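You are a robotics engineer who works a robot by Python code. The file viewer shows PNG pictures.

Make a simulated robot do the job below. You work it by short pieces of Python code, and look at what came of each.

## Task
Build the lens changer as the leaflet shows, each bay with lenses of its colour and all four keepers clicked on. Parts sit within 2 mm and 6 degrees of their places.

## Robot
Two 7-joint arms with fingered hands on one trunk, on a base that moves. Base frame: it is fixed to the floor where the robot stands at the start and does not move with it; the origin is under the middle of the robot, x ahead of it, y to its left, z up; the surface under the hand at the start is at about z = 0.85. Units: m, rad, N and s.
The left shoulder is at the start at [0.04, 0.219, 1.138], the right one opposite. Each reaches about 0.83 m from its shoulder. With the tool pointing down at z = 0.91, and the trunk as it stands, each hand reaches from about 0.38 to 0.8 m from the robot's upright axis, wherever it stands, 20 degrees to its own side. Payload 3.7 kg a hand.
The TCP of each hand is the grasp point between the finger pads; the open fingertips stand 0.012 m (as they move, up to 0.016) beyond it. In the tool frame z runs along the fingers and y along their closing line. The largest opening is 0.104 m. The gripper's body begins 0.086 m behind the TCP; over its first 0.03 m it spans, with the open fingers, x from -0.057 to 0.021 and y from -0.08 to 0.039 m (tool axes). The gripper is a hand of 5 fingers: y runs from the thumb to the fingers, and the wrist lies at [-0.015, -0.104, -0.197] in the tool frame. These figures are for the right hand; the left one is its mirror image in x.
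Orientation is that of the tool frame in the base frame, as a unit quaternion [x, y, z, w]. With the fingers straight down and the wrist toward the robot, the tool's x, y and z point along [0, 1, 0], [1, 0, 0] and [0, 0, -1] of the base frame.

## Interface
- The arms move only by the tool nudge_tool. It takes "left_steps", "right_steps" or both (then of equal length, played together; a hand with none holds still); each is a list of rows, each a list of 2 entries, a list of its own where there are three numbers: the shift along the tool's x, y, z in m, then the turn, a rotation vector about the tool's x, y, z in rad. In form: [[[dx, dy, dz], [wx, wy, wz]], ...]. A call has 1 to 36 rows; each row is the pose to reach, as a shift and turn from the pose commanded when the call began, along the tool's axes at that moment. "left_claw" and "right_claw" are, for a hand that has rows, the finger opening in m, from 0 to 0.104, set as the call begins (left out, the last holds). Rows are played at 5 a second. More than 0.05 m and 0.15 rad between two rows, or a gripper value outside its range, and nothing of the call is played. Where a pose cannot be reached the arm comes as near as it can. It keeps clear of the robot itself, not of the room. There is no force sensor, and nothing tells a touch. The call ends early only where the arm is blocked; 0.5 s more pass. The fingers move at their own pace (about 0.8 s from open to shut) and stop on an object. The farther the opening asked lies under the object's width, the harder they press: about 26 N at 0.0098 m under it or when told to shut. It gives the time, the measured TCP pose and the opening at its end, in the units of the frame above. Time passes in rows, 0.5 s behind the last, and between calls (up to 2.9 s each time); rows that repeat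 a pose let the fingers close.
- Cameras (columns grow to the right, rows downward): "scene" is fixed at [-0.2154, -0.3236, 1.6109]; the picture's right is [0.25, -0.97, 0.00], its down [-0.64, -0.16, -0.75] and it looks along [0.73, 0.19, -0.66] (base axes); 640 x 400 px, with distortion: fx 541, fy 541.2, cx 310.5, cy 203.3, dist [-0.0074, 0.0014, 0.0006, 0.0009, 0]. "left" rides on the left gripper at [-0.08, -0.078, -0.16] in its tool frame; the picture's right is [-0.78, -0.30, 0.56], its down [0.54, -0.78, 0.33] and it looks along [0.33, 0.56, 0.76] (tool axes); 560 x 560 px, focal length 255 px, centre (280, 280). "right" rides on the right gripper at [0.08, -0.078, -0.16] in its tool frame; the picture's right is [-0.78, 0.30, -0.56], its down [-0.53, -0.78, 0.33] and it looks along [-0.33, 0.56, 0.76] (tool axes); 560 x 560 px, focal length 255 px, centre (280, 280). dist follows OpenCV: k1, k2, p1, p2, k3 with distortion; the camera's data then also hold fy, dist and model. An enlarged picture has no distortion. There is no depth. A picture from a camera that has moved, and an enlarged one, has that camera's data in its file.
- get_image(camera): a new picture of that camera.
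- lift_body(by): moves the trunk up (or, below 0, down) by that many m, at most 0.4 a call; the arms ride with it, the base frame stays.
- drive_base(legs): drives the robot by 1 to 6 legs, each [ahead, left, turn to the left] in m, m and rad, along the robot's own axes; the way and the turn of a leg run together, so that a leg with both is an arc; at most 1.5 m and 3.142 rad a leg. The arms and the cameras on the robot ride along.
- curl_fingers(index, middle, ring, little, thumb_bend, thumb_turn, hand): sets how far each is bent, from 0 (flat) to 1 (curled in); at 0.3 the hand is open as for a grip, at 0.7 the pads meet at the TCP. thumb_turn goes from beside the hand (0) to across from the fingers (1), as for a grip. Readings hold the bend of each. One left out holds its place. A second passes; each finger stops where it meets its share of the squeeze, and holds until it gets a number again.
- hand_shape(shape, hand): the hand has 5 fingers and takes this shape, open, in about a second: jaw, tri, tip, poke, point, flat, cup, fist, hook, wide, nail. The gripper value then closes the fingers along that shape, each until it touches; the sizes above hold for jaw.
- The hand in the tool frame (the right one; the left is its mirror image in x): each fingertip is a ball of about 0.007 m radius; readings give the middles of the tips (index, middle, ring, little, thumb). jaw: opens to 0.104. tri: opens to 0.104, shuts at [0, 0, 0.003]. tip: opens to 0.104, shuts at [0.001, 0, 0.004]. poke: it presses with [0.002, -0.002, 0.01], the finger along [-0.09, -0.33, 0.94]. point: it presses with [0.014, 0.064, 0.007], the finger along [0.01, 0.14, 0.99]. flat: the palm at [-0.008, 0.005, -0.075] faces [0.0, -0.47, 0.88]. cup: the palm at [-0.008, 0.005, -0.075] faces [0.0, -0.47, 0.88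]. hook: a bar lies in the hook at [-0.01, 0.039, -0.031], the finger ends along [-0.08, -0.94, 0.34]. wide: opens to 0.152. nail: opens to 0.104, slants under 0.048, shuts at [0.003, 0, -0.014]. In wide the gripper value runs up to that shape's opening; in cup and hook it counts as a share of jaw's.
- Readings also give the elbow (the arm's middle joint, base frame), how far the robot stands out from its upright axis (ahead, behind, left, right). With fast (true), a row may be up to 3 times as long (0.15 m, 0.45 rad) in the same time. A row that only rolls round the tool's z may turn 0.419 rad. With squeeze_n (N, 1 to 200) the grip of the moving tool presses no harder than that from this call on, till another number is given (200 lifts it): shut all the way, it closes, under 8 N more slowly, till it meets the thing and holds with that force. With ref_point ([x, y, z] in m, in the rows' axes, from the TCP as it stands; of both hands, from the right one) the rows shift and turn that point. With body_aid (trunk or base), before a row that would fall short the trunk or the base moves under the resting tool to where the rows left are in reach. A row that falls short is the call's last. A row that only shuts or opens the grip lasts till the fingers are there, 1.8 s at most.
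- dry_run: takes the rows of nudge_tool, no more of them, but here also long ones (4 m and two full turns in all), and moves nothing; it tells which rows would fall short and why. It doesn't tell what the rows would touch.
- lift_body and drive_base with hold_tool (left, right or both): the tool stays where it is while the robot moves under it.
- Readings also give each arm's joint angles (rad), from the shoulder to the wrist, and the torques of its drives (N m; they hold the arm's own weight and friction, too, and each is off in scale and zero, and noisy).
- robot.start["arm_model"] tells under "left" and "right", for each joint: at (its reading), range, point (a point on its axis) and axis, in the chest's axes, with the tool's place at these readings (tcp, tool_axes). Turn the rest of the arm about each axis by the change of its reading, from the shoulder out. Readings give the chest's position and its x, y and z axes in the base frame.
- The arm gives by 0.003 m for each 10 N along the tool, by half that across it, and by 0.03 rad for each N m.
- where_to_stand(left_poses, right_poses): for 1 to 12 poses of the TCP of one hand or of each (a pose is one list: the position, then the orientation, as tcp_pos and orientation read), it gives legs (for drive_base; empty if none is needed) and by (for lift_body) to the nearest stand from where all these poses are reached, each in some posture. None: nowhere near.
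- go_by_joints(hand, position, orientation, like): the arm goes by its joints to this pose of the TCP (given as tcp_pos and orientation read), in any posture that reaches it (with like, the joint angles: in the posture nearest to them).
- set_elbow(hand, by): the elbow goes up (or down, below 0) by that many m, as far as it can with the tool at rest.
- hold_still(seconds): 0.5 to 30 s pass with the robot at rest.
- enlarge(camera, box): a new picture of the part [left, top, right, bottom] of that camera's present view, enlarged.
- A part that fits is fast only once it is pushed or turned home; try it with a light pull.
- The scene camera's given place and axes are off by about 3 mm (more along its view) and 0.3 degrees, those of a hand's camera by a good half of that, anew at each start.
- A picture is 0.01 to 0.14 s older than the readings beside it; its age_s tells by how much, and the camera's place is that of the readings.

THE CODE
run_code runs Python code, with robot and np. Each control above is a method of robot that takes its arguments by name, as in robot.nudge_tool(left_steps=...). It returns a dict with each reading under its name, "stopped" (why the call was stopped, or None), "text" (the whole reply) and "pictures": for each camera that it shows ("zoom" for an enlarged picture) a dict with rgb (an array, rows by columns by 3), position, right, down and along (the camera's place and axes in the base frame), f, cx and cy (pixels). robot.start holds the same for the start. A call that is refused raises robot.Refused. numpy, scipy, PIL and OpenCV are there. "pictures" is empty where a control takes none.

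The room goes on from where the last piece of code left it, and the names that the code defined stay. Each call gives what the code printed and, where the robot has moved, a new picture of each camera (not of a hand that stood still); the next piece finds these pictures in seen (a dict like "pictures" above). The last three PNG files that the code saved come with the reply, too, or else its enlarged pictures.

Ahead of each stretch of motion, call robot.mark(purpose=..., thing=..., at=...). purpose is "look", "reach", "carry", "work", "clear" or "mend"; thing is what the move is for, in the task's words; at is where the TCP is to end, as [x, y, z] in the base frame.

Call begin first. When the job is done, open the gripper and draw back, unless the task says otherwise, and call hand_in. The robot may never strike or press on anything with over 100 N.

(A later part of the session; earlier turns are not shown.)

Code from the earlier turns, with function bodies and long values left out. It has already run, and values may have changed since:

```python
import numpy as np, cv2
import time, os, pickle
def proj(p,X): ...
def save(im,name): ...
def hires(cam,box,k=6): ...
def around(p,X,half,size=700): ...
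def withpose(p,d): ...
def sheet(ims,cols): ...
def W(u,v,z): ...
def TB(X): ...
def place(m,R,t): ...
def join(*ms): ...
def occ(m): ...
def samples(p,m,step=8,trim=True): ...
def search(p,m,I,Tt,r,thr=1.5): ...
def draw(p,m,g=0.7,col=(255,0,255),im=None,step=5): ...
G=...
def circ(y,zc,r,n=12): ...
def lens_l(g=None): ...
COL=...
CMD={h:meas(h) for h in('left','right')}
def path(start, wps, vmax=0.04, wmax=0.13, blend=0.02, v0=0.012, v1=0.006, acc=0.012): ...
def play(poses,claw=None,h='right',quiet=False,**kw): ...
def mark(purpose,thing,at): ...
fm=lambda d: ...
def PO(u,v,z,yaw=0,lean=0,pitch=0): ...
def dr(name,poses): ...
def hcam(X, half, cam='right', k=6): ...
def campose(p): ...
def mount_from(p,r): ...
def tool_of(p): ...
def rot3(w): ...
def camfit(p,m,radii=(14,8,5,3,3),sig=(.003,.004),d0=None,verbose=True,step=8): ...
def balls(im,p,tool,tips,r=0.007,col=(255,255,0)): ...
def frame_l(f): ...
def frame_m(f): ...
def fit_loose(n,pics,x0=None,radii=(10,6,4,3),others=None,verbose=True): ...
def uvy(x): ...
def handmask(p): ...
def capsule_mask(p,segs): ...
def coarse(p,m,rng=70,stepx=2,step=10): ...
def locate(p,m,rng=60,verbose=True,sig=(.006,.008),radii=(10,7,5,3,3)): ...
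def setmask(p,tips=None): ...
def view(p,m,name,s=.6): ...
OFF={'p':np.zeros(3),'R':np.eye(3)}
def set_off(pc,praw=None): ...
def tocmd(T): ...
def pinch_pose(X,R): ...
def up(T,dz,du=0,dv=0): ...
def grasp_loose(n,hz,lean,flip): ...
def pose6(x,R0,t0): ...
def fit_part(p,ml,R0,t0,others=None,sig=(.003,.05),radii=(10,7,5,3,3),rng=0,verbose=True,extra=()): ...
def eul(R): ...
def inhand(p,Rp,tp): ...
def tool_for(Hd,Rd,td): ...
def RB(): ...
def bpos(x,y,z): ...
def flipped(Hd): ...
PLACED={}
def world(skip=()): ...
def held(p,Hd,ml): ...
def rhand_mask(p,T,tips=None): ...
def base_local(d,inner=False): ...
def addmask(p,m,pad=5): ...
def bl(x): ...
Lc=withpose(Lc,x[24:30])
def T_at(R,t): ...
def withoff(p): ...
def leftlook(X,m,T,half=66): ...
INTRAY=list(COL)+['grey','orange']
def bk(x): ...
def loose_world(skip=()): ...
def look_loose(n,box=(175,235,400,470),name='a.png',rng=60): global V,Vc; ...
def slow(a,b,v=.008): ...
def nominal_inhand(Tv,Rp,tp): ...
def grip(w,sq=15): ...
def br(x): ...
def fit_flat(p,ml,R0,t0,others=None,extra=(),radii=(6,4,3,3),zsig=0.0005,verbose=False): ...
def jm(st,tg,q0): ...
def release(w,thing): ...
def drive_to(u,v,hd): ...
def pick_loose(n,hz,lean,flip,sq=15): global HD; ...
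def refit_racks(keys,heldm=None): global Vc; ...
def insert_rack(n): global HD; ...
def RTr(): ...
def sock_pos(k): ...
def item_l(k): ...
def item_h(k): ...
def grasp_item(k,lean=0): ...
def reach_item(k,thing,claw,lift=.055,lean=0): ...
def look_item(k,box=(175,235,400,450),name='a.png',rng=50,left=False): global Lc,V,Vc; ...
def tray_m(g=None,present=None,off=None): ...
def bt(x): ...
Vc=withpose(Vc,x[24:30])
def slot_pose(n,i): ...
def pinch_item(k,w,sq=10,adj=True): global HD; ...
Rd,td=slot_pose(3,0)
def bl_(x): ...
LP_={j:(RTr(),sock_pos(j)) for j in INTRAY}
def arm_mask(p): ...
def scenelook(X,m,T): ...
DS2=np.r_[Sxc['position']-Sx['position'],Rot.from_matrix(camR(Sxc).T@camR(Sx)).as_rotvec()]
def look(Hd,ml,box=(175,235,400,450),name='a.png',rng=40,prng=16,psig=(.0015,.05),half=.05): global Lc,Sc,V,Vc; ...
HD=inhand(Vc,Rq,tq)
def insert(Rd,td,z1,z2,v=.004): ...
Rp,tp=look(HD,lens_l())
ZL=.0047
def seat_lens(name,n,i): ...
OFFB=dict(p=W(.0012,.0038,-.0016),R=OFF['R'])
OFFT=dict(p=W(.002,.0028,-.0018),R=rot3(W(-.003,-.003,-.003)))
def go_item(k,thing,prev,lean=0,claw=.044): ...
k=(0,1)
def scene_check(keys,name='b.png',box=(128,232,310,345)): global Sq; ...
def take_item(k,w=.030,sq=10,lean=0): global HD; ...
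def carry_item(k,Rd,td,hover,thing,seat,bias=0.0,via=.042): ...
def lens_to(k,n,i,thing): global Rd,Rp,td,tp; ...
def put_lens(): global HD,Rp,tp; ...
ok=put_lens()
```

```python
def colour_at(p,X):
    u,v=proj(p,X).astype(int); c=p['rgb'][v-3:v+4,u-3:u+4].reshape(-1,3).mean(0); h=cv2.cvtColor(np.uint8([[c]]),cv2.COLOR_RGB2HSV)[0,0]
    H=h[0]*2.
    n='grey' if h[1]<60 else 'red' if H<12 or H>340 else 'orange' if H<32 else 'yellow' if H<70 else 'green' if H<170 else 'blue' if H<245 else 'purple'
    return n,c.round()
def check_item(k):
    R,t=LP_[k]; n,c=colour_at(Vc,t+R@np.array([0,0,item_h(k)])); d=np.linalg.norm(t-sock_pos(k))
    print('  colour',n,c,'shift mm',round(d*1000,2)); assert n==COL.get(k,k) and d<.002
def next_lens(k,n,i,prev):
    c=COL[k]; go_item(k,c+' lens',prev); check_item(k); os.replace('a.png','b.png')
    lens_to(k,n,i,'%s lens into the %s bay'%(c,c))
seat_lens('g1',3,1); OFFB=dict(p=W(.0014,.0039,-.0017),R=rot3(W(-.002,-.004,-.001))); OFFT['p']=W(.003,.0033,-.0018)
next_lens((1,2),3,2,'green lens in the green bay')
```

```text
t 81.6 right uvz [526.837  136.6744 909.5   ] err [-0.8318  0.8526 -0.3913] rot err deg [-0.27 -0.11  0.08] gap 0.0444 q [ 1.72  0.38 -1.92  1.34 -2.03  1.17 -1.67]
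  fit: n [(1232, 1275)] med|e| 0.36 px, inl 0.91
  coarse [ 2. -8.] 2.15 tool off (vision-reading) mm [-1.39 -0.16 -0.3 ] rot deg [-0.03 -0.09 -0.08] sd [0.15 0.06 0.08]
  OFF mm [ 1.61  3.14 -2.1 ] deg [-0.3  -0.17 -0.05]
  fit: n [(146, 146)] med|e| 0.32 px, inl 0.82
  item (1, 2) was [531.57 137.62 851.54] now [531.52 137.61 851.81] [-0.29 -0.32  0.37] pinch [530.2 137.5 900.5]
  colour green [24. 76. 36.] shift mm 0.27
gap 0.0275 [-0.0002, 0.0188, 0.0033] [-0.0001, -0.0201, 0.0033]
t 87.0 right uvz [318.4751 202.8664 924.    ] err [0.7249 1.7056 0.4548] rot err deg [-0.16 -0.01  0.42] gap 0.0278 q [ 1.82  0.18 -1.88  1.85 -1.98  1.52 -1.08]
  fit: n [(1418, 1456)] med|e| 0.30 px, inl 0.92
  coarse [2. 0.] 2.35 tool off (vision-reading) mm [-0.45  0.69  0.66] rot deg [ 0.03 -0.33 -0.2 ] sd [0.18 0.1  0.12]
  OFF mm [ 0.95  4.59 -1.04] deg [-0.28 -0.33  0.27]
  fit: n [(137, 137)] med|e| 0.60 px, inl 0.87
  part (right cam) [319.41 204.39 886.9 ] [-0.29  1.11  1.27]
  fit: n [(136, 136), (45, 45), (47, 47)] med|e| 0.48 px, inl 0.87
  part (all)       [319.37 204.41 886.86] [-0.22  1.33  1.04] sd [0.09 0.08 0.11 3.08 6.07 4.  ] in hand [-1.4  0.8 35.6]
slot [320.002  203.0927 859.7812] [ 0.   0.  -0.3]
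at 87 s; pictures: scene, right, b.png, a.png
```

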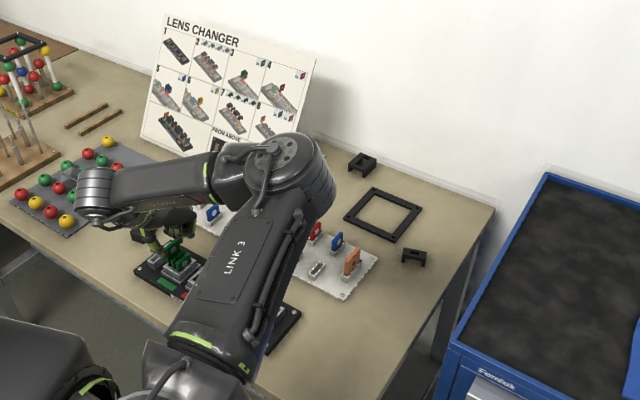

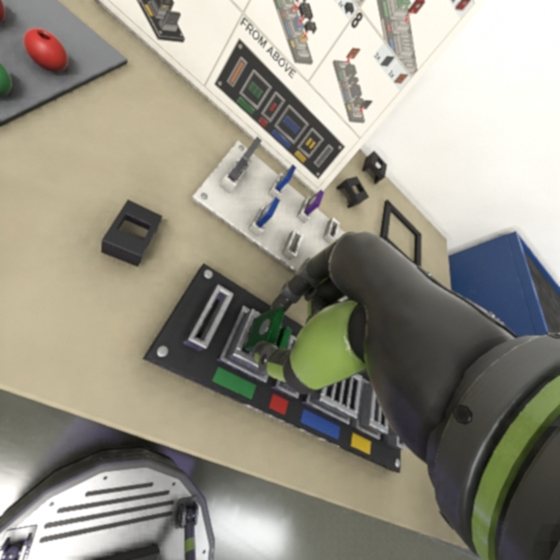

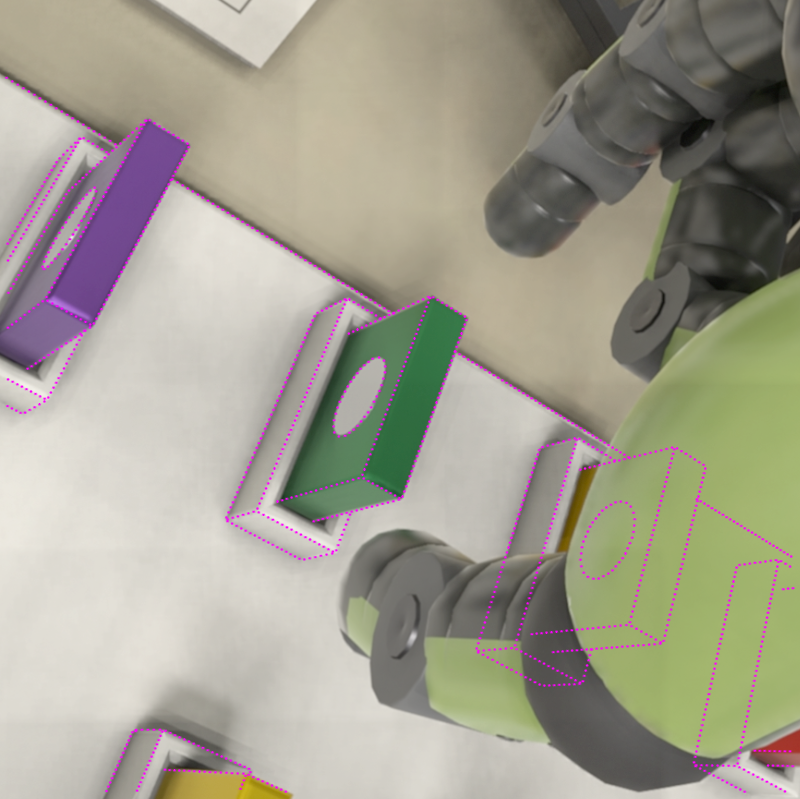

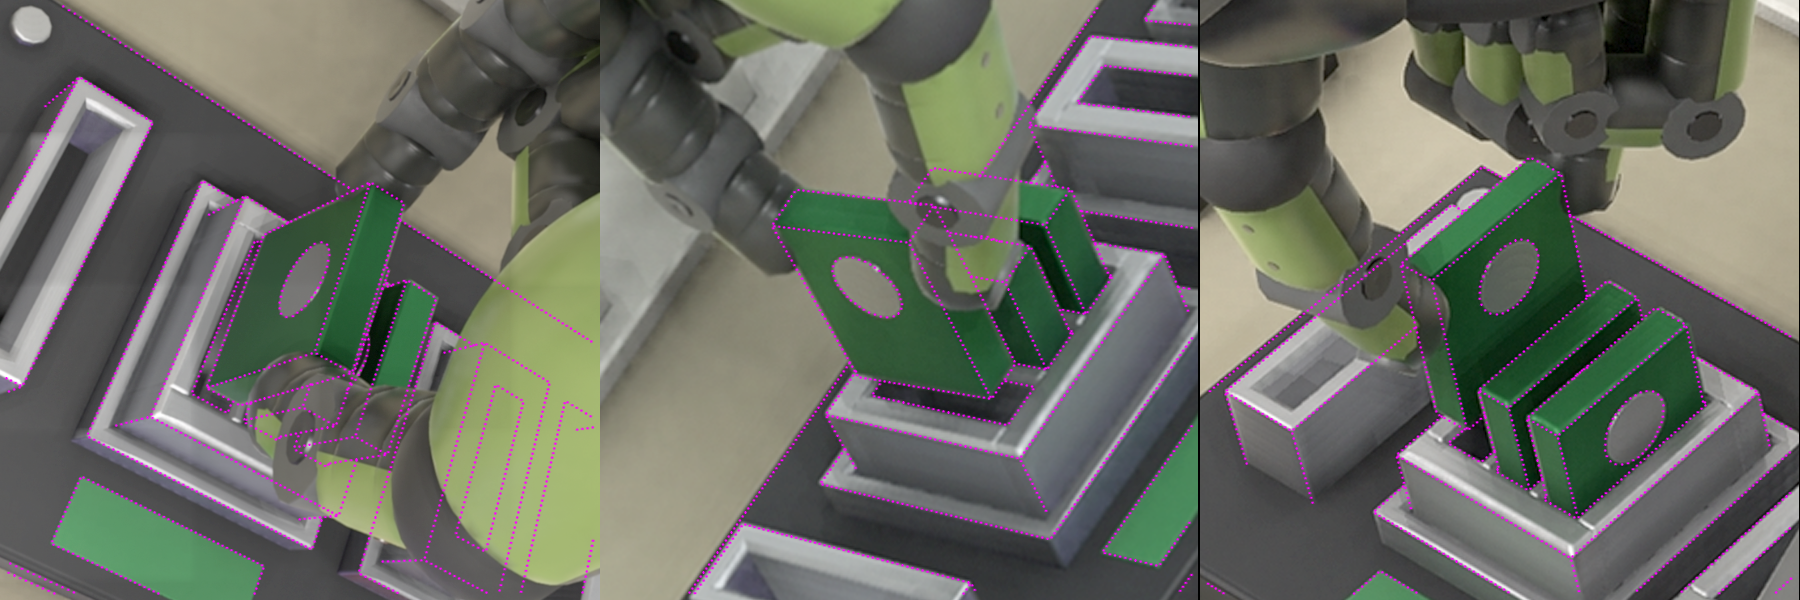

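```python
import itertools
def lens_bv(view_dirs,g=None,plate=False):
    # view-dependent lens edges: true size with bevel; silhouettes exact, inner edges at the bevel's middle
    g=g or GB; l,tk,h,r,zc,b=(g['el'],g['lt'],g['ehh'],g['er'],g['ec'],g['b']) if plate else (g['ll'],g['lt'],g['lh'],g['lr'],g['lc'],g['b'])
    H=np.array([l/2,tk/2,h/2]); c=np.array([0,0,h/2-b]); S=[]; o=view_dirs
    for ax in range(3):
        i,j=[a for a in range(3) if a!=ax]
        for si,sj in itertools.product((-1,1),(-1,1)):
            n1=np.eye(3)[i]*si; n2=np.eye(3)[j]*sj; P=c+n1*H[i]+n2*H[j]; v=o-P; f1,f2=v@n1>0,v@n2>0
            if f1 and f2: P=P-b*(n1+n2)/2
            elif f1 or f2:
                nf,nb=(n1,n2) if f1 else (n2,n1)
                P=P-b*nf if v@(n1+n2)>0 else P-b*nb
            else: P=P-b*(n1+n2)*1.5
            e=np.eye(3)[ax]*(H[ax]-b); S.append([P-e,P+e])
    S=S+circ(tk/2+g['d'],zc,r,16)+circ(-tk/2-g['d'],zc,r,16)
    return np.array(S),[(np.eye(3),c,H-b*1.05)]
def efit2(build,x0,sig,pics,radii=(8,6,4,3,3),step=5,prior=None,verbose=True,k=0.25):
    # like efit, but build(x,p) gives a model for each picture
    x=np.array(x0,float); sig=np.array(sig,float); idx=np.where(sig>0)[0]; pr=np.array(x0 if prior is None else prior,float)
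    for r in radii:
        O=[]
        for p in pics:
            m=build(x,p); I,Tt=samples(p,m,step)
            if len(I)==0: O.append(None); continue
            ok,q,n,w=search(p,m,I,Tt,r); O.append((I[ok],Tt[ok],q[ok],n[ok],w[ok],len(I)))
        def rs(x):
            out=[]
            for p,o in zip(pics,O):
                if o is None: continue
                S=build(x,p)[0]; I,Tt,q,n,w,_=o; out.append(((proj(p,S[I,0]+(S[I,1]-S[I,0])*Tt[:,None])-q)*n).sum(1))
            return np.concatenate(out)
        w0=np.concatenate([o[4] for o in O if o is not None]); c=max(0.8,r/3.5); e=rs(x); J=np.zeros((len(e),len(idx)))
        for a,j in enumerate(idx):
            y=x.copy(); y[j]+=1e-6; J[:,a]=(rs(y)-e)/1e-6
        dx=np.zeros(len(idx))
        for it in range(8):
            ee=e+J@dx; w=k*w0**2/(1+(ee/c)**2)**1.5/c**2
            A=J.T@(J*w[:,None])+np.diag(1/sig[idx]**2); dx=np.linalg.solve(A,-J.T@(w*e)-(x-pr)[idx]/sig[idx]**2)
        x[idx]+=dx
    e=rs(x); sd=np.zeros(len(x)); sd[idx]=np.sqrt(np.diag(np.linalg.inv(A)))
    if verbose: print('  fit: n',[(len(o[0]),o[5]) if o else 0 for o in O],'med|e| %.2f px, inl %.2f'%(np.median(np.abs(e)),np.mean(np.abs(e)<1.5)))
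    return x,sd
GB=dict(ll=.0302,lt=.0071,lh=.036,lr=.00672,lc=.0236,b=.0004,d=.0002,el=.0443,ehh=.050,er=.005,ec=.0289)
QK=['ll','lt','lh','lr','lc','b','d']; wm=world()
def bq(x,p):
    g=dict(GB); g.update(zip(QK,x[6:])); R,t=pose6(x,Rp,tp); return join(place(lens_bv(Rp.T@(p['position']-tp),g),R,t),occ(wm))
x,sd=efit2(bq,np.r_[np.zeros(6),[GB[k_] for k_ in QK]],[.002]*3+[.04]*3+[.0003,.0002,.0005,.0002,.0005,.00015,.0001],[Vc,Lc,Sc],(6,5,4,3,3),4)
Rq,tq=pose6(x,Rp,tp); print(TB(tq)*1000,eul(Rq),fm(dict(zip(QK,x[6:]))),sd*1000)
save(sheet([draw(around(P,tq+[0,0,.018],.028,600),bq(x,P),.6) for P in(Vc,Lc,Sc)],3),'a.png')
```

```text
fit: n [(205, 206), (68, 68), (70, 70)] med|e| 0.33 px, inl 0.91
[319.6551 204.2891 887.1183] [-0.69  0.52  0.83] ll=30.51 lt=6.99 lh=35.90 lr=6.69 lc=23.47 b=0.37 d=0.21 [0.0914 0.1034 0.2276 4.049  6.0334 3.55   0.1505 0.0992 0.2581 0.0766 0.2486 0.1165 0.082 ]
at 87 s; pictures: a.png
```

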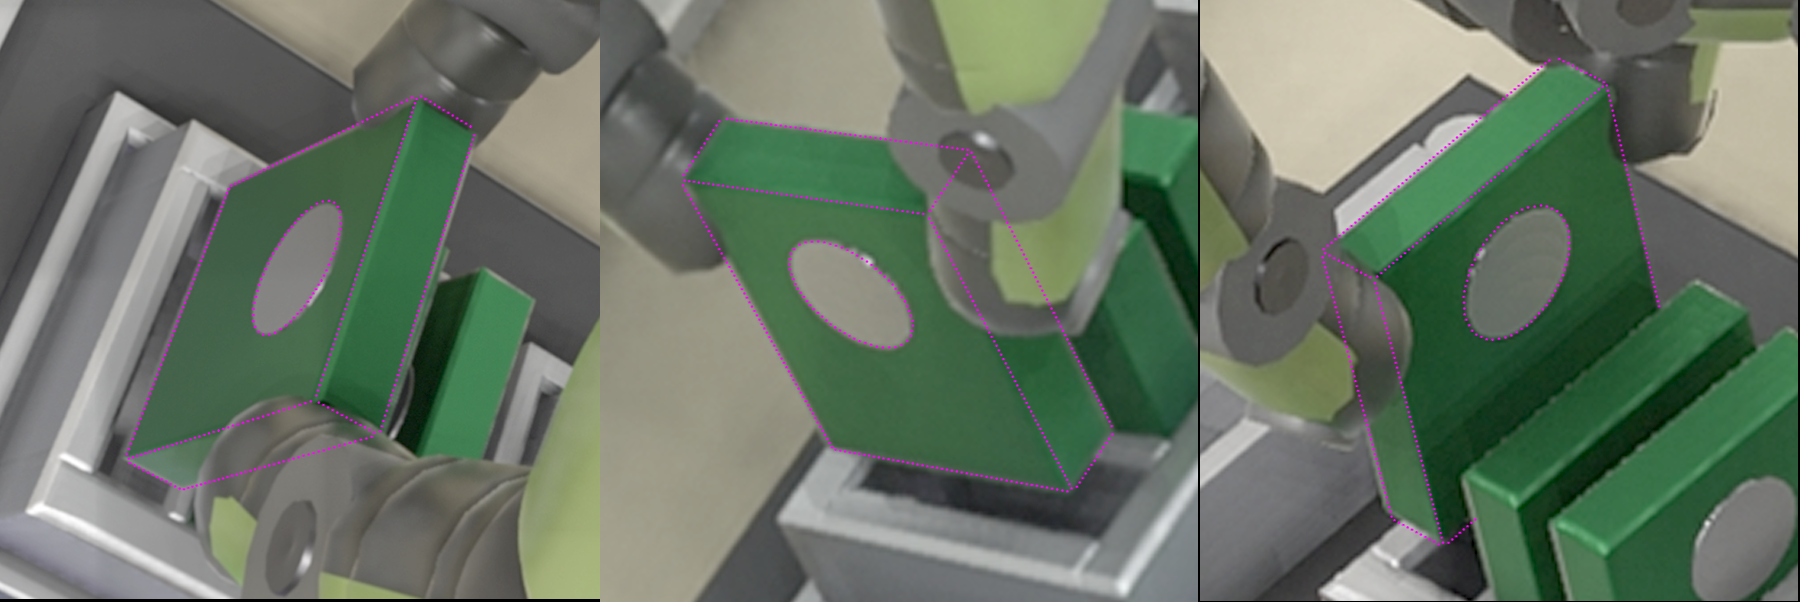

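```python
GB.update(zip(QK,x[6:]))
def refine_lens(plate=False,sig=(.001,.015)):
    global Rp,tp
    wm=world(); R0,t0=Rp,tp
    f=lambda x,p:join(place(lens_bv(R0.T@(p['position']-t0),GB,plate),*pose6(x,R0,t0)),occ(wm))
    x,sd=efit2(f,np.zeros(6),[sig[0]]*3+[sig[1]]*3,[Vc,Lc,Sc],(5,4,3,3),4); Rp,tp=pose6(x,R0,t0); print('  part (bevel)    ',(TB(tp)*1000).round(2),eul(Rp))
Rp,tp=Rq,tq
ok=put_lens(); print(ok)
```

```text
t 88.7 right uvz [318.2082 200.3309 901.    ] err [0.4028 0.7701 1.2866] rot err deg [-0.08 -0.19  0.16] gap 0.0281 q [ 1.78  0.17 -1.92  1.85 -2.04  1.51 -1.02]
  fit: n [(1243, 1289)] med|e| 0.37 px, inl 0.91
  coarse [-6.  2.] 2.57 tool off (vision-reading) mm [ 0.42 -0.35  0.77] rot deg [-0.1  -0.26 -0.1 ] sd [0.16 0.11 0.11]
  OFF mm [ 1.36  4.24 -0.27] deg [-0.18 -0.31  0.09]
  fit: n [(86, 86)] med|e| 0.45 px, inl 0.87
  part (right cam) [320.33 203.05 864.12] [ 1.12  0.01 -0.9 ]
  fit: n [(87, 87), (24, 24), (10, 10)] med|e| 0.41 px, inl 0.89
  part (all)       [319.76 203.46 864.89] [ 1.19  0.5  -1.26] sd [ 0.34  0.25  0.22  8.44 15.06  7.75] in hand [-0.9  0.4 34.5]
in slot: off [-0.24  0.36  5.11] want z 4.7
True
at 89 s; pictures: scene, right, a.png
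```

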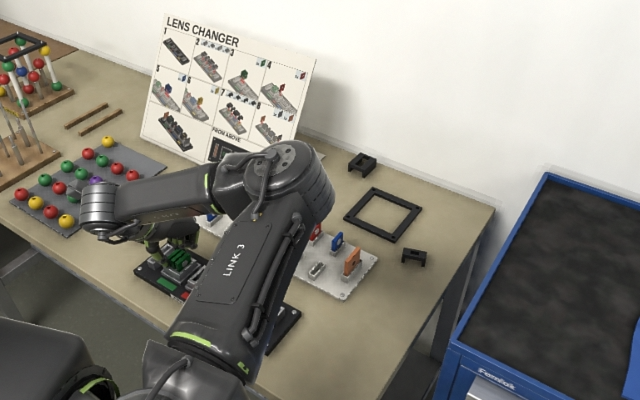

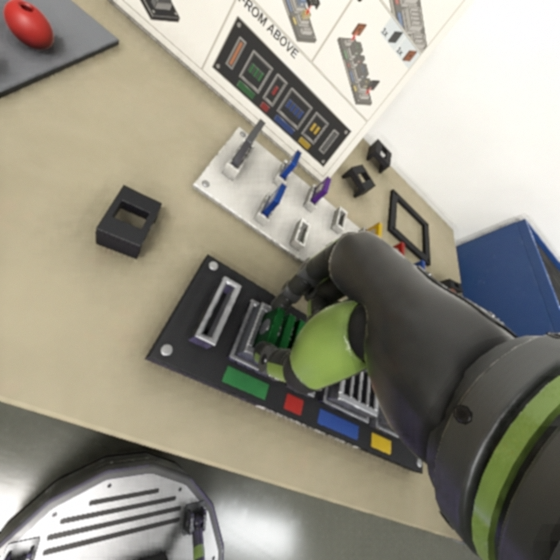

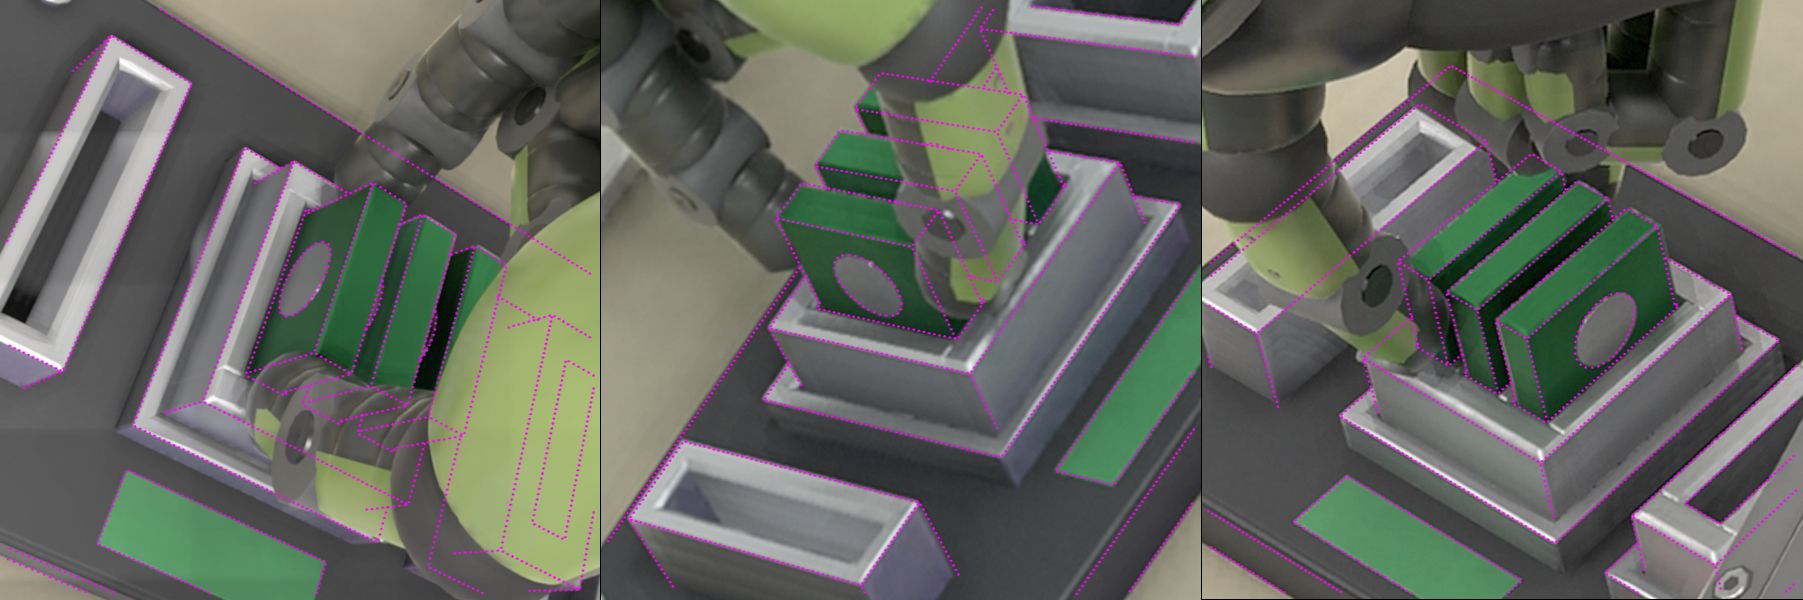

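```python
seat_lens('g2',3,2); OFFB['p']=W(.0012,.0037,-.0016); OFFT['p']=W(.0018,.0025,-.0018)
next_lens((1,4),1,0,'green lens in the green bay'); refine_lens()
```

```text
t 92.6 right uvz [529.5812  36.3065 910.6   ] err [0.8465 0.301  0.7087] rot err deg [-0.27 -0.11 -0.33] gap 0.0454 q [ 1.79  0.66 -2.    1.57 -2.06  1.12 -1.7 ]
  fit: n [(1198, 1232)] med|e| 0.27 px, inl 0.91
  coarse [-4.  4.] 2.18 tool off (vision-reading) mm [ 0.83 -0.35  0.25] rot deg [-0.09 -0.01 -0.23] sd [0.15 0.08 0.09]
  OFF mm [ 2.63  2.15 -1.55] deg [-0.37 -0.14 -0.27]
  fit: n [(145, 146)] med|e| 0.22 px, inl 0.85
  item (1, 4) was [531.43  37.   851.54] now [531.59  36.97 851.54] [-0.1  -0.49  0.4 ] pinch [532.3  36.6 901. ]
  colour red [106.  20.  14.] shift mm 0.16
gap 0.0281 [0.0014, 0.0194, 0.004] [-0.0002, -0.02, 0.0016]
t 98.7 right uvz [318.0731 140.6448 923.1   ] err [ 0.2453  0.3116 -0.2427] rot err deg [-0.1   0.04 -0.1 ] gap 0.0277 q [ 1.87  0.35 -1.94  2.05 -2.    1.5  -1.04]
  fit: n [(1757, 1811)] med|e| 0.39 px, inl 0.88
  coarse [ 0. -2.] 2.27 tool off (vision-reading) mm [-0.59 -0.08 -0.04] rot deg [-0.06 -0.33 -0.21] sd [0.15 0.1  0.11]
  OFF mm [ 0.61  3.62 -1.64] deg [-0.2  -0.34 -0.23]
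  fit: n [(141, 141)] med|e| 0.38 px, inl 0.90
  part (right cam) [318.82 142.5  887.08] [-0.49  1.11  0.02]
  fit: n [(142, 142), (53, 53), (42, 42)] med|e| 0.46 px, inl 0.88
  part (all)       [318.99 142.28 886.5 ] [-0.4   1.39 -0.05] sd [0.11 0.08 0.12 2.92 6.73 3.74] in hand [-1.7  0.8 35.2]
slot [319.8622 142.5446 859.6808] [ 0.    0.   -0.11]
  fit: n [(214, 214), (81, 82), (63, 63)] med|e| 0.53 px, inl 0.84
  part (bevel)     [319.17 142.36 886.71] [-0.24  1.34 -0.01]
at 99 s; pictures: scene, right, b.png, a.png
```

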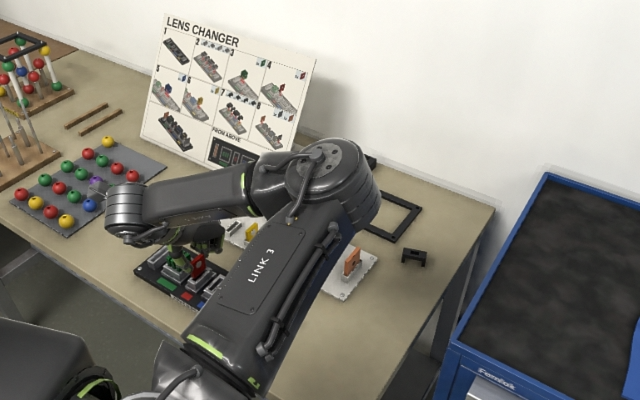

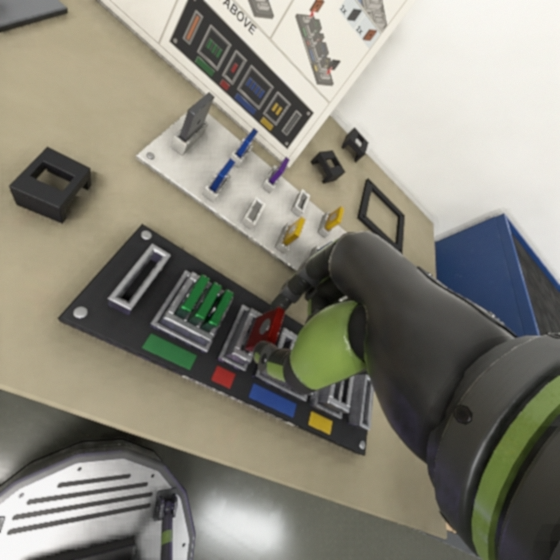

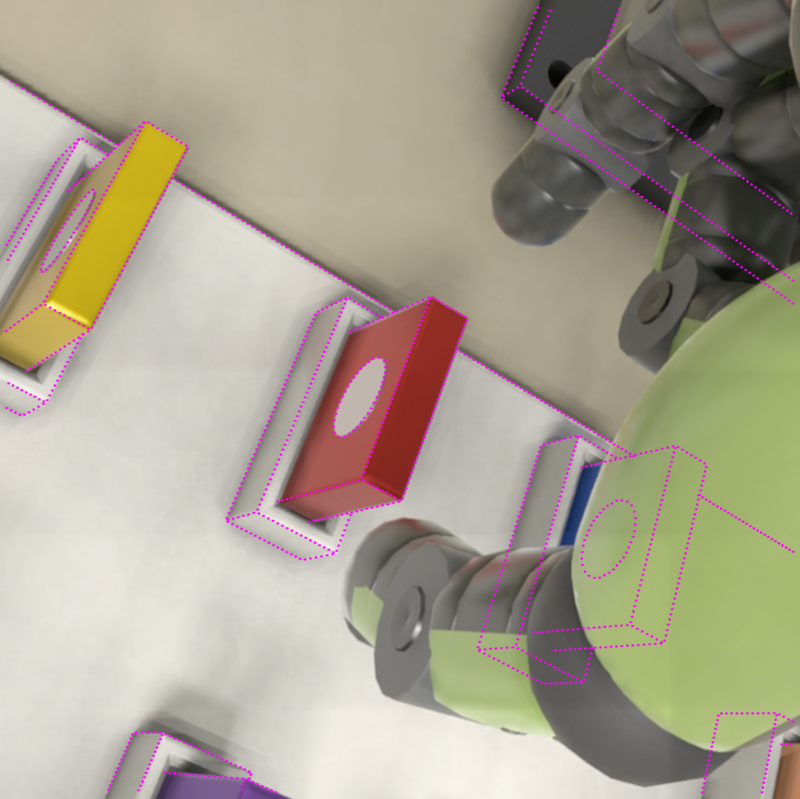

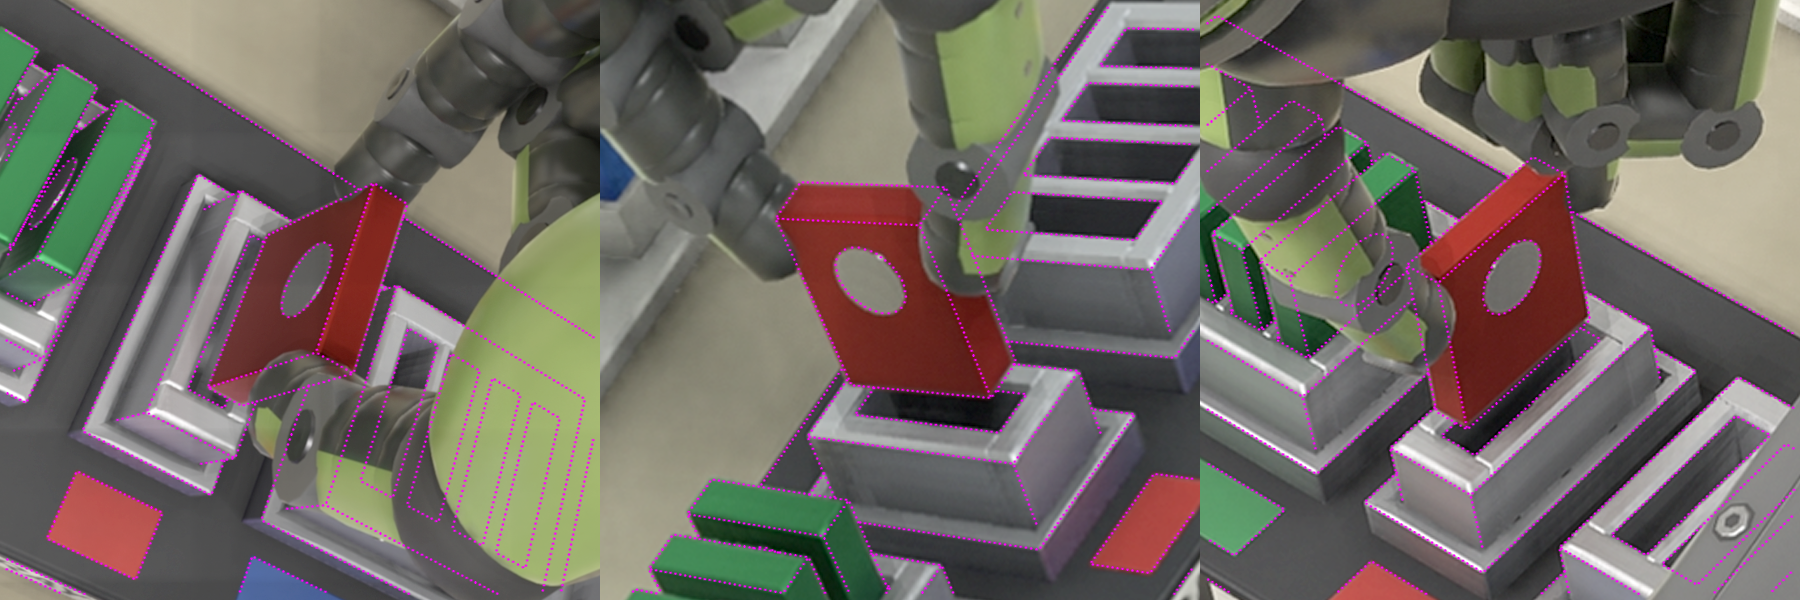

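```python
ok=put_lens(); os.replace('a.png','c.png'); assert ok
seat_lens('red',1,0); OFFB['p']=W(.001,.003,-.0017)
next_lens((1,5),4,0,'red lens in the red bay'); refine_lens()
```

```text
t 100.1 right uvz [319.4108 140.1648 901.4   ] err [ 1.7086 -0.2045  1.6053] rot err deg [-0.03  0.04  0.07] gap 0.0277 q [ 1.83  0.33 -1.98  2.06 -2.08  1.5  -0.99]
  fit: n [(1824, 1879)] med|e| 0.42 px, inl 0.86
  coarse [-8.  0.] 2.17 tool off (vision-reading) mm [ 0.29 -0.6   0.83] rot deg [-0.15 -0.24 -0.28] sd [0.12 0.08 0.1 ]
  OFF mm [ 0.91  3.02 -0.81] deg [-0.23 -0.26 -0.09]
  fit: n [(81, 86)] med|e| 0.36 px, inl 0.88
  part (right cam) [320.1  141.72 864.64] [-0.66 -0.01  0.07]
  fit: n [(88, 88), (27, 27), (12, 12)] med|e| 0.38 px, inl 0.84
  part (all)       [319.86 141.96 864.88] [-0.48 -0.43  0.31] sd [ 0.29  0.46  0.2  13.95 13.71  8.75] in hand [-1.6  0.7 34.1]
in slot: off [ 0.   -0.58  5.2 ] want z 4.7
t 104.8 right uvz [528.4804 -14.3842 909.9   ] err [-0.1874 -0.0816  0.0087] rot err deg [-0.07  0.17 -0.08] gap 0.0446 q [ 1.83  0.79 -2.05  1.65 -2.07  1.07 -1.74]
  fit: n [(979, 987)] med|e| 0.31 px, inl 0.88
  coarse [-4.  4.] 2.37 tool off (vision-reading) mm [ 0.62 -0.22  0.42] rot deg [-0.14 -0.09 -0.11] sd [0.15 0.15 0.11]
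  OFF mm [ 2.42  2.28 -1.38] deg [-0.18 -0.12 -0.13]
  fit: n [(146, 146)] med|e| 0.32 px, inl 0.80
  item (1, 5) was [531.37 -13.3  851.54] now [531.42 -13.3  851.66] [-0.18 -0.45  0.21] pinch [532.  -13.5 901.2]
  colour blue [20. 47. 94.] shift mm 0.13
gap 0.0273 [-0.0001, 0.0182, 0.0045] [-0.0002, -0.0221, 0.0032]
t 110.2 right uvz [318.208   70.3367 923.6   ] err [0.34   0.7517 0.2323] rot err deg [ 0.01 -0.05 -0.03] gap 0.0259 q [ 1.92  0.56 -2.    2.26 -2.07  1.48 -1.05]
  fit: n [(1328, 1374)] med|e| 0.42 px, inl 0.95
  coarse [ 6. -4.] 2.3 tool off (vision-reading) mm [-1.05  0.51  0.01] rot deg [-0.04 -0.29 -0.34] sd [0.16 0.17 0.14]
  OFF mm [-0.05  3.51 -1.69] deg [-0.19 -0.32 -0.15]
  fit: n [(140, 140)] med|e| 0.34 px, inl 0.89
  part (right cam) [317.68  71.46 886.1 ] [-0.62 -1.39  0.21]
  fit: n [(139, 139), (61, 61), (18, 18)] med|e| 0.43 px, inl 0.88
  part (all)       [317.81  71.33 885.74] [-0.59 -1.17  0.26] sd [0.1  0.1  0.14 2.99 6.48 3.96] in hand [-1.8  0.2 35.9]
slot [319.7081  71.1061 859.6045] [ 0.    0.   -0.11]
  fit: n [(208, 208), (96, 97), (27, 27)] med|e| 0.25 px, inl 0.94
  part (bevel)     [317.95  71.36 885.86] [-0.95 -1.02  0.38]
at 110 s; pictures: scene, right, c.png, b.png, a.png
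```

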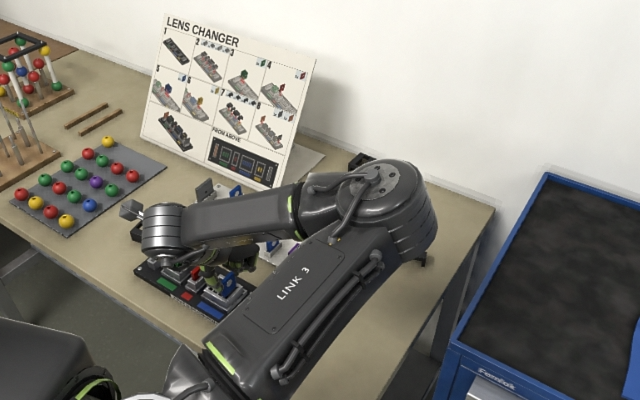

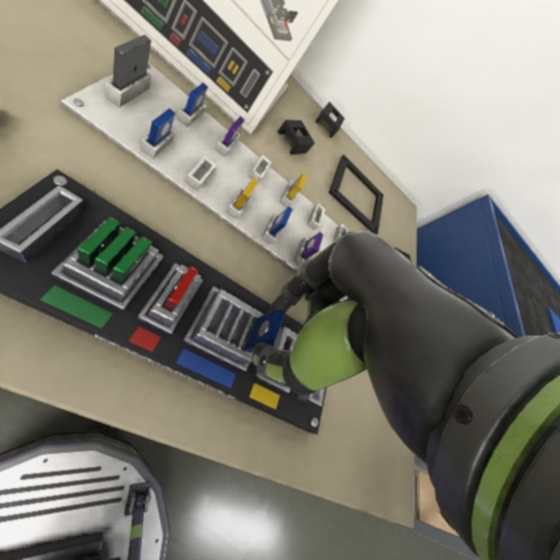

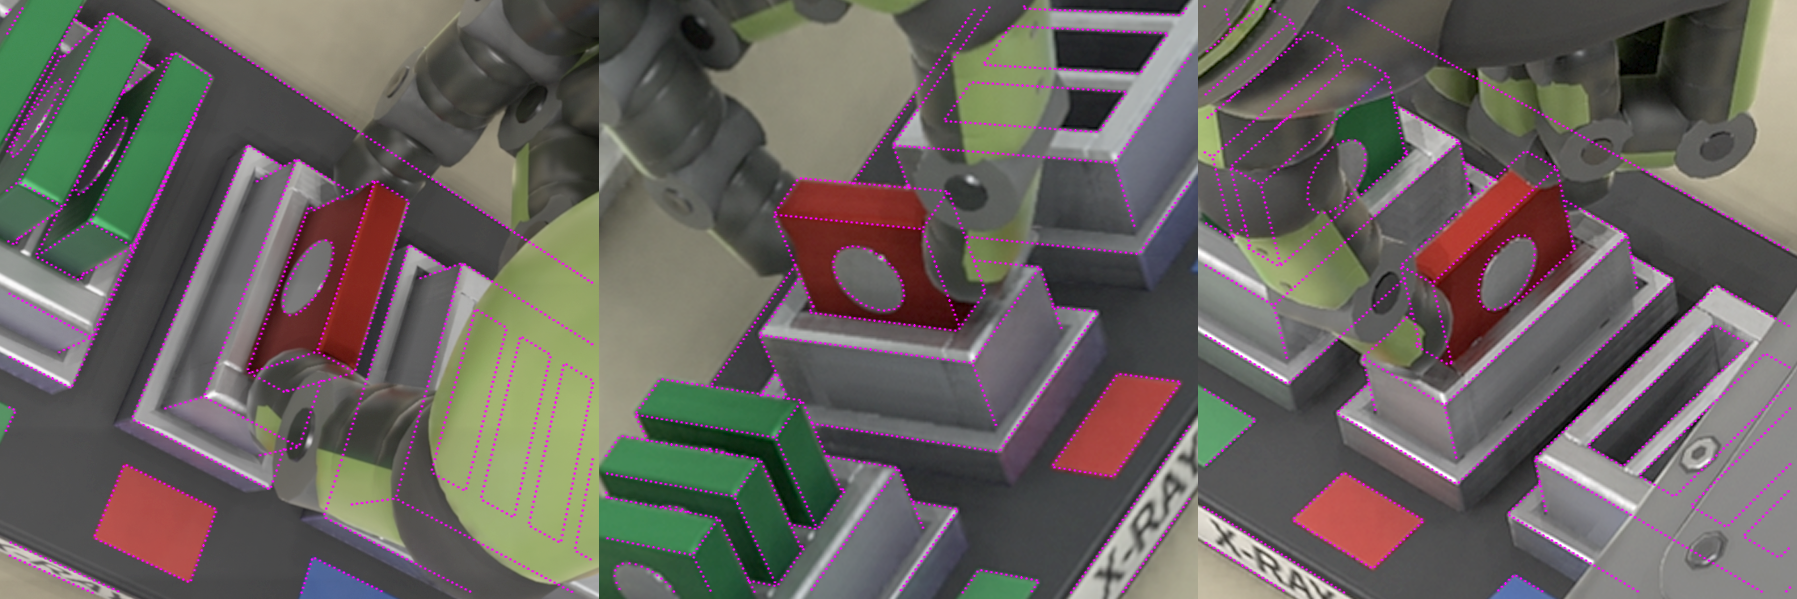

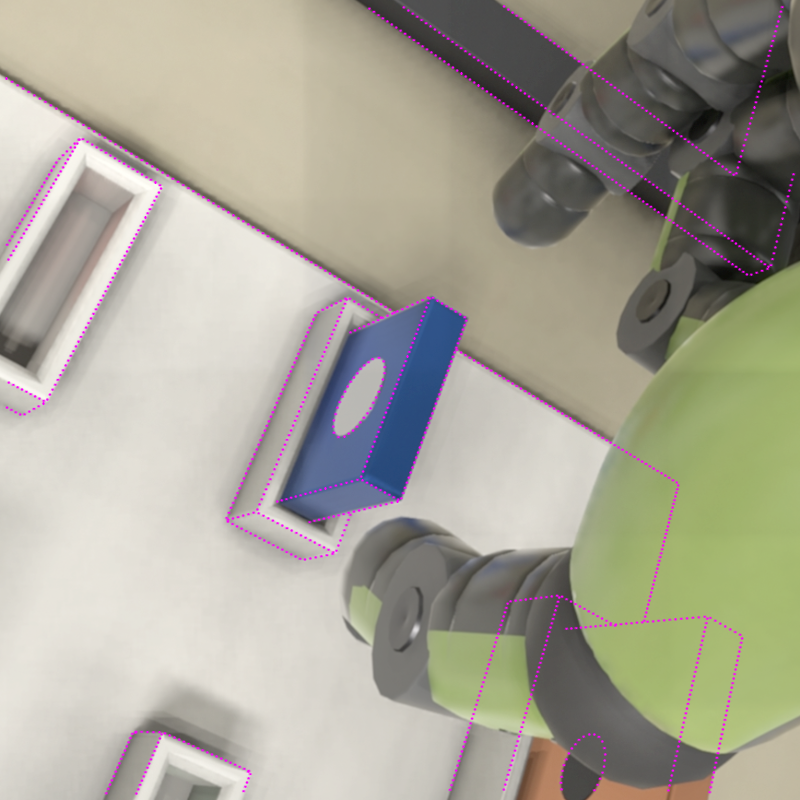

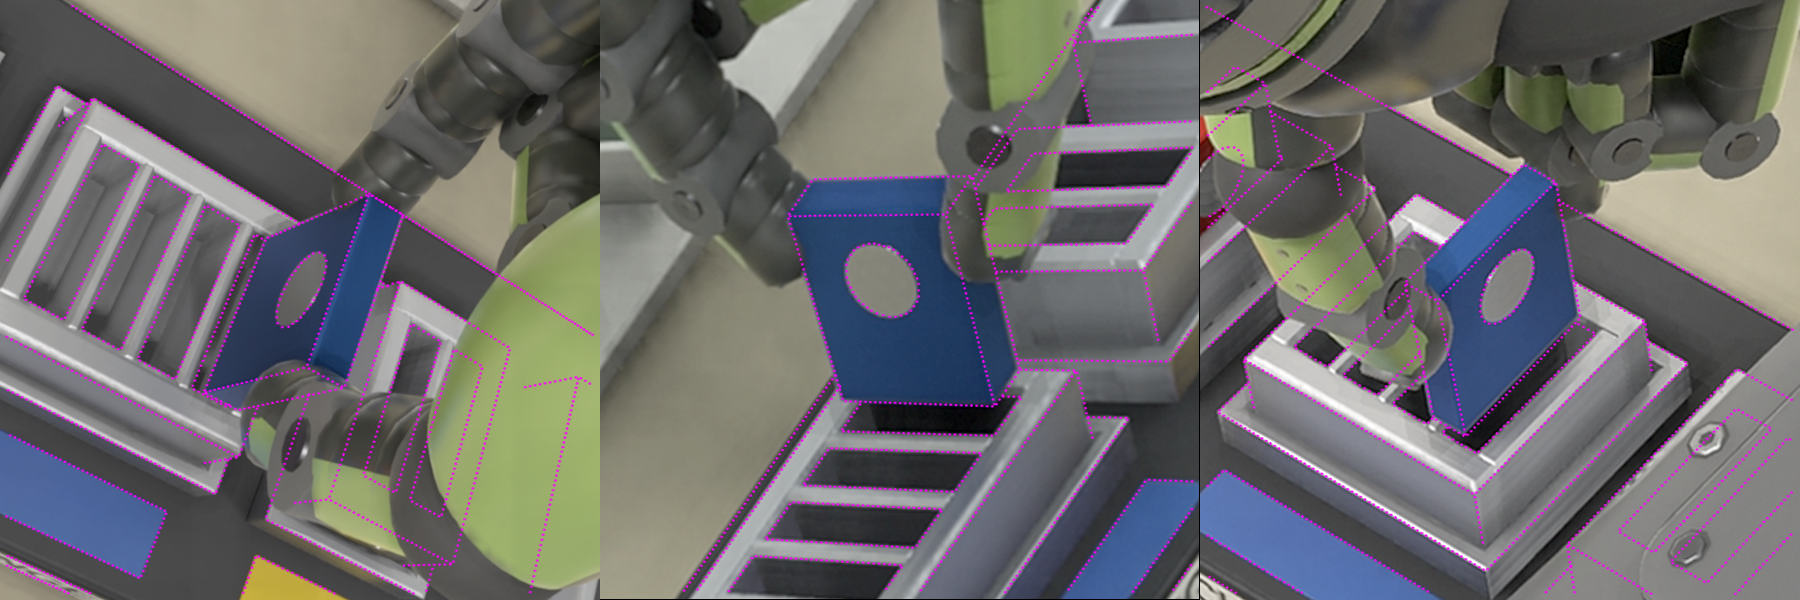

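```python
ok=put_lens(); os.replace('a.png','c.png'); assert ok
seat_lens('b0',4,0); OFFB['p']=W(.0004,.0033,-.0017); OFFT['p']=W(.0026,.0028,-.0016)
next_lens((0,3),4,1,'blue lens in the blue bay'); refine_lens(); os.remove('b.png')
```

```text
t 111.8 right uvz [319.9623  69.5801 902.    ] err [-0.3171  0.8476  1.368 ] rot err deg [-0.17  0.21  0.05] gap 0.0266 q [ 1.87  0.58 -2.03  2.24 -2.12  1.45 -1.03]
  fit: n [(1440, 1481)] med|e| 0.46 px, inl 0.92
  coarse [-6.  0.] 2.37 tool off (vision-reading) mm [ 0.18 -0.48  0.99] rot deg [-0.12 -0.24 -0.2 ] sd [0.13 0.14 0.11]
  OFF mm [ 0.13  3.03 -0.7 ] deg [-0.35 -0.13 -0.18]
  fit: n [(84, 84)] med|e| 0.33 px, inl 0.90
  part (right cam) [319.95  71.04 863.82] [ 1.33  0.17 -0.81]
  fit: n [(84, 84), (28, 28), (7, 7)] med|e| 0.24 px, inl 0.88
  part (all)       [319.29  71.54 864.6 ] [ 1.59  0.94 -1.59] sd [ 0.46  0.3   0.25  9.17 18.34  9.71] in hand [-0.8 -0.1 35.3]
in slot: off [-0.42  0.43  4.99] want z 4.7
t 115.4 right uvz [459.4924  86.6553 910.1   ] err [1.9694 0.5478 0.4087] rot err deg [ 0.12  0.04 -0.08] gap 0.044 q [ 1.85  0.56 -2.04  1.76 -2.08  1.22 -1.43]
  fit: n [(1200, 1246)] med|e| 0.31 px, inl 0.91
  coarse [ 0. -4.] 1.94 tool off (vision-reading) mm [-0.99  0.25  0.9 ] rot deg [-0.05 -0.1  -0.11] sd [0.15 0.1  0.13]
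  OFF mm [ 1.61  3.05 -0.7 ] deg [ 0.11 -0.07 -0.13]
  fit: n [(143, 144)] med|e| 0.22 px, inl 0.83
  item (0, 3) was [461.02  87.41 851.54] now [461.28  87.41 851.54] [-0.04 -0.54  0.31] pinch [460.   87.7 901.7]
  colour blue [20. 47. 94.] shift mm 0.26
gap 0.0239 [-0.0003, 0.0175, 0.0037] [0.0003, -0.0222, 0.0024]
t 120.5 right uvz [316.8953  80.9068 923.4   ] err [-1.6053  0.0047  0.0345] rot err deg [-0.07  0.16 -0.03] gap 0.0231 q [ 1.93  0.52 -2.    2.22 -2.05  1.48 -1.04]
  fit: n [(1362, 1430)] med|e| 0.46 px, inl 0.94
  coarse [ 0. -6.] 2.36 tool off (vision-reading) mm [-0.95 -0.24  0.01] rot deg [-0.13 -0.35 -0.24] sd [0.16 0.16 0.13]
  OFF mm [-0.55  3.06 -1.69] deg [-0.18 -0.13 -0.15]
  fit: n [(137, 137)] med|e| 0.22 px, inl 0.88
  part (right cam) [317.45  81.64 886.25] [-0.47  0.39 -0.57]
  fit: n [(138, 138), (57, 57), (18, 18)] med|e| 0.35 px, inl 0.91
  part (all)       [317.19  81.82 886.67] [-0.54  0.76 -0.7 ] sd [0.11 0.1  0.14 3.06 6.68 3.82] in hand [-2.1 -0.4 35. ]
slot [319.7295  82.2061 859.6045] [ 0.    0.   -0.11]
  fit: n [(209, 209), (88, 89), (26, 27)] med|e| 0.27 px, inl 0.94
  part (bevel)     [317.3   81.82 886.71] [-0.91  1.   -0.62]
at 120 s; pictures: scene, right, c.png, a.png
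```

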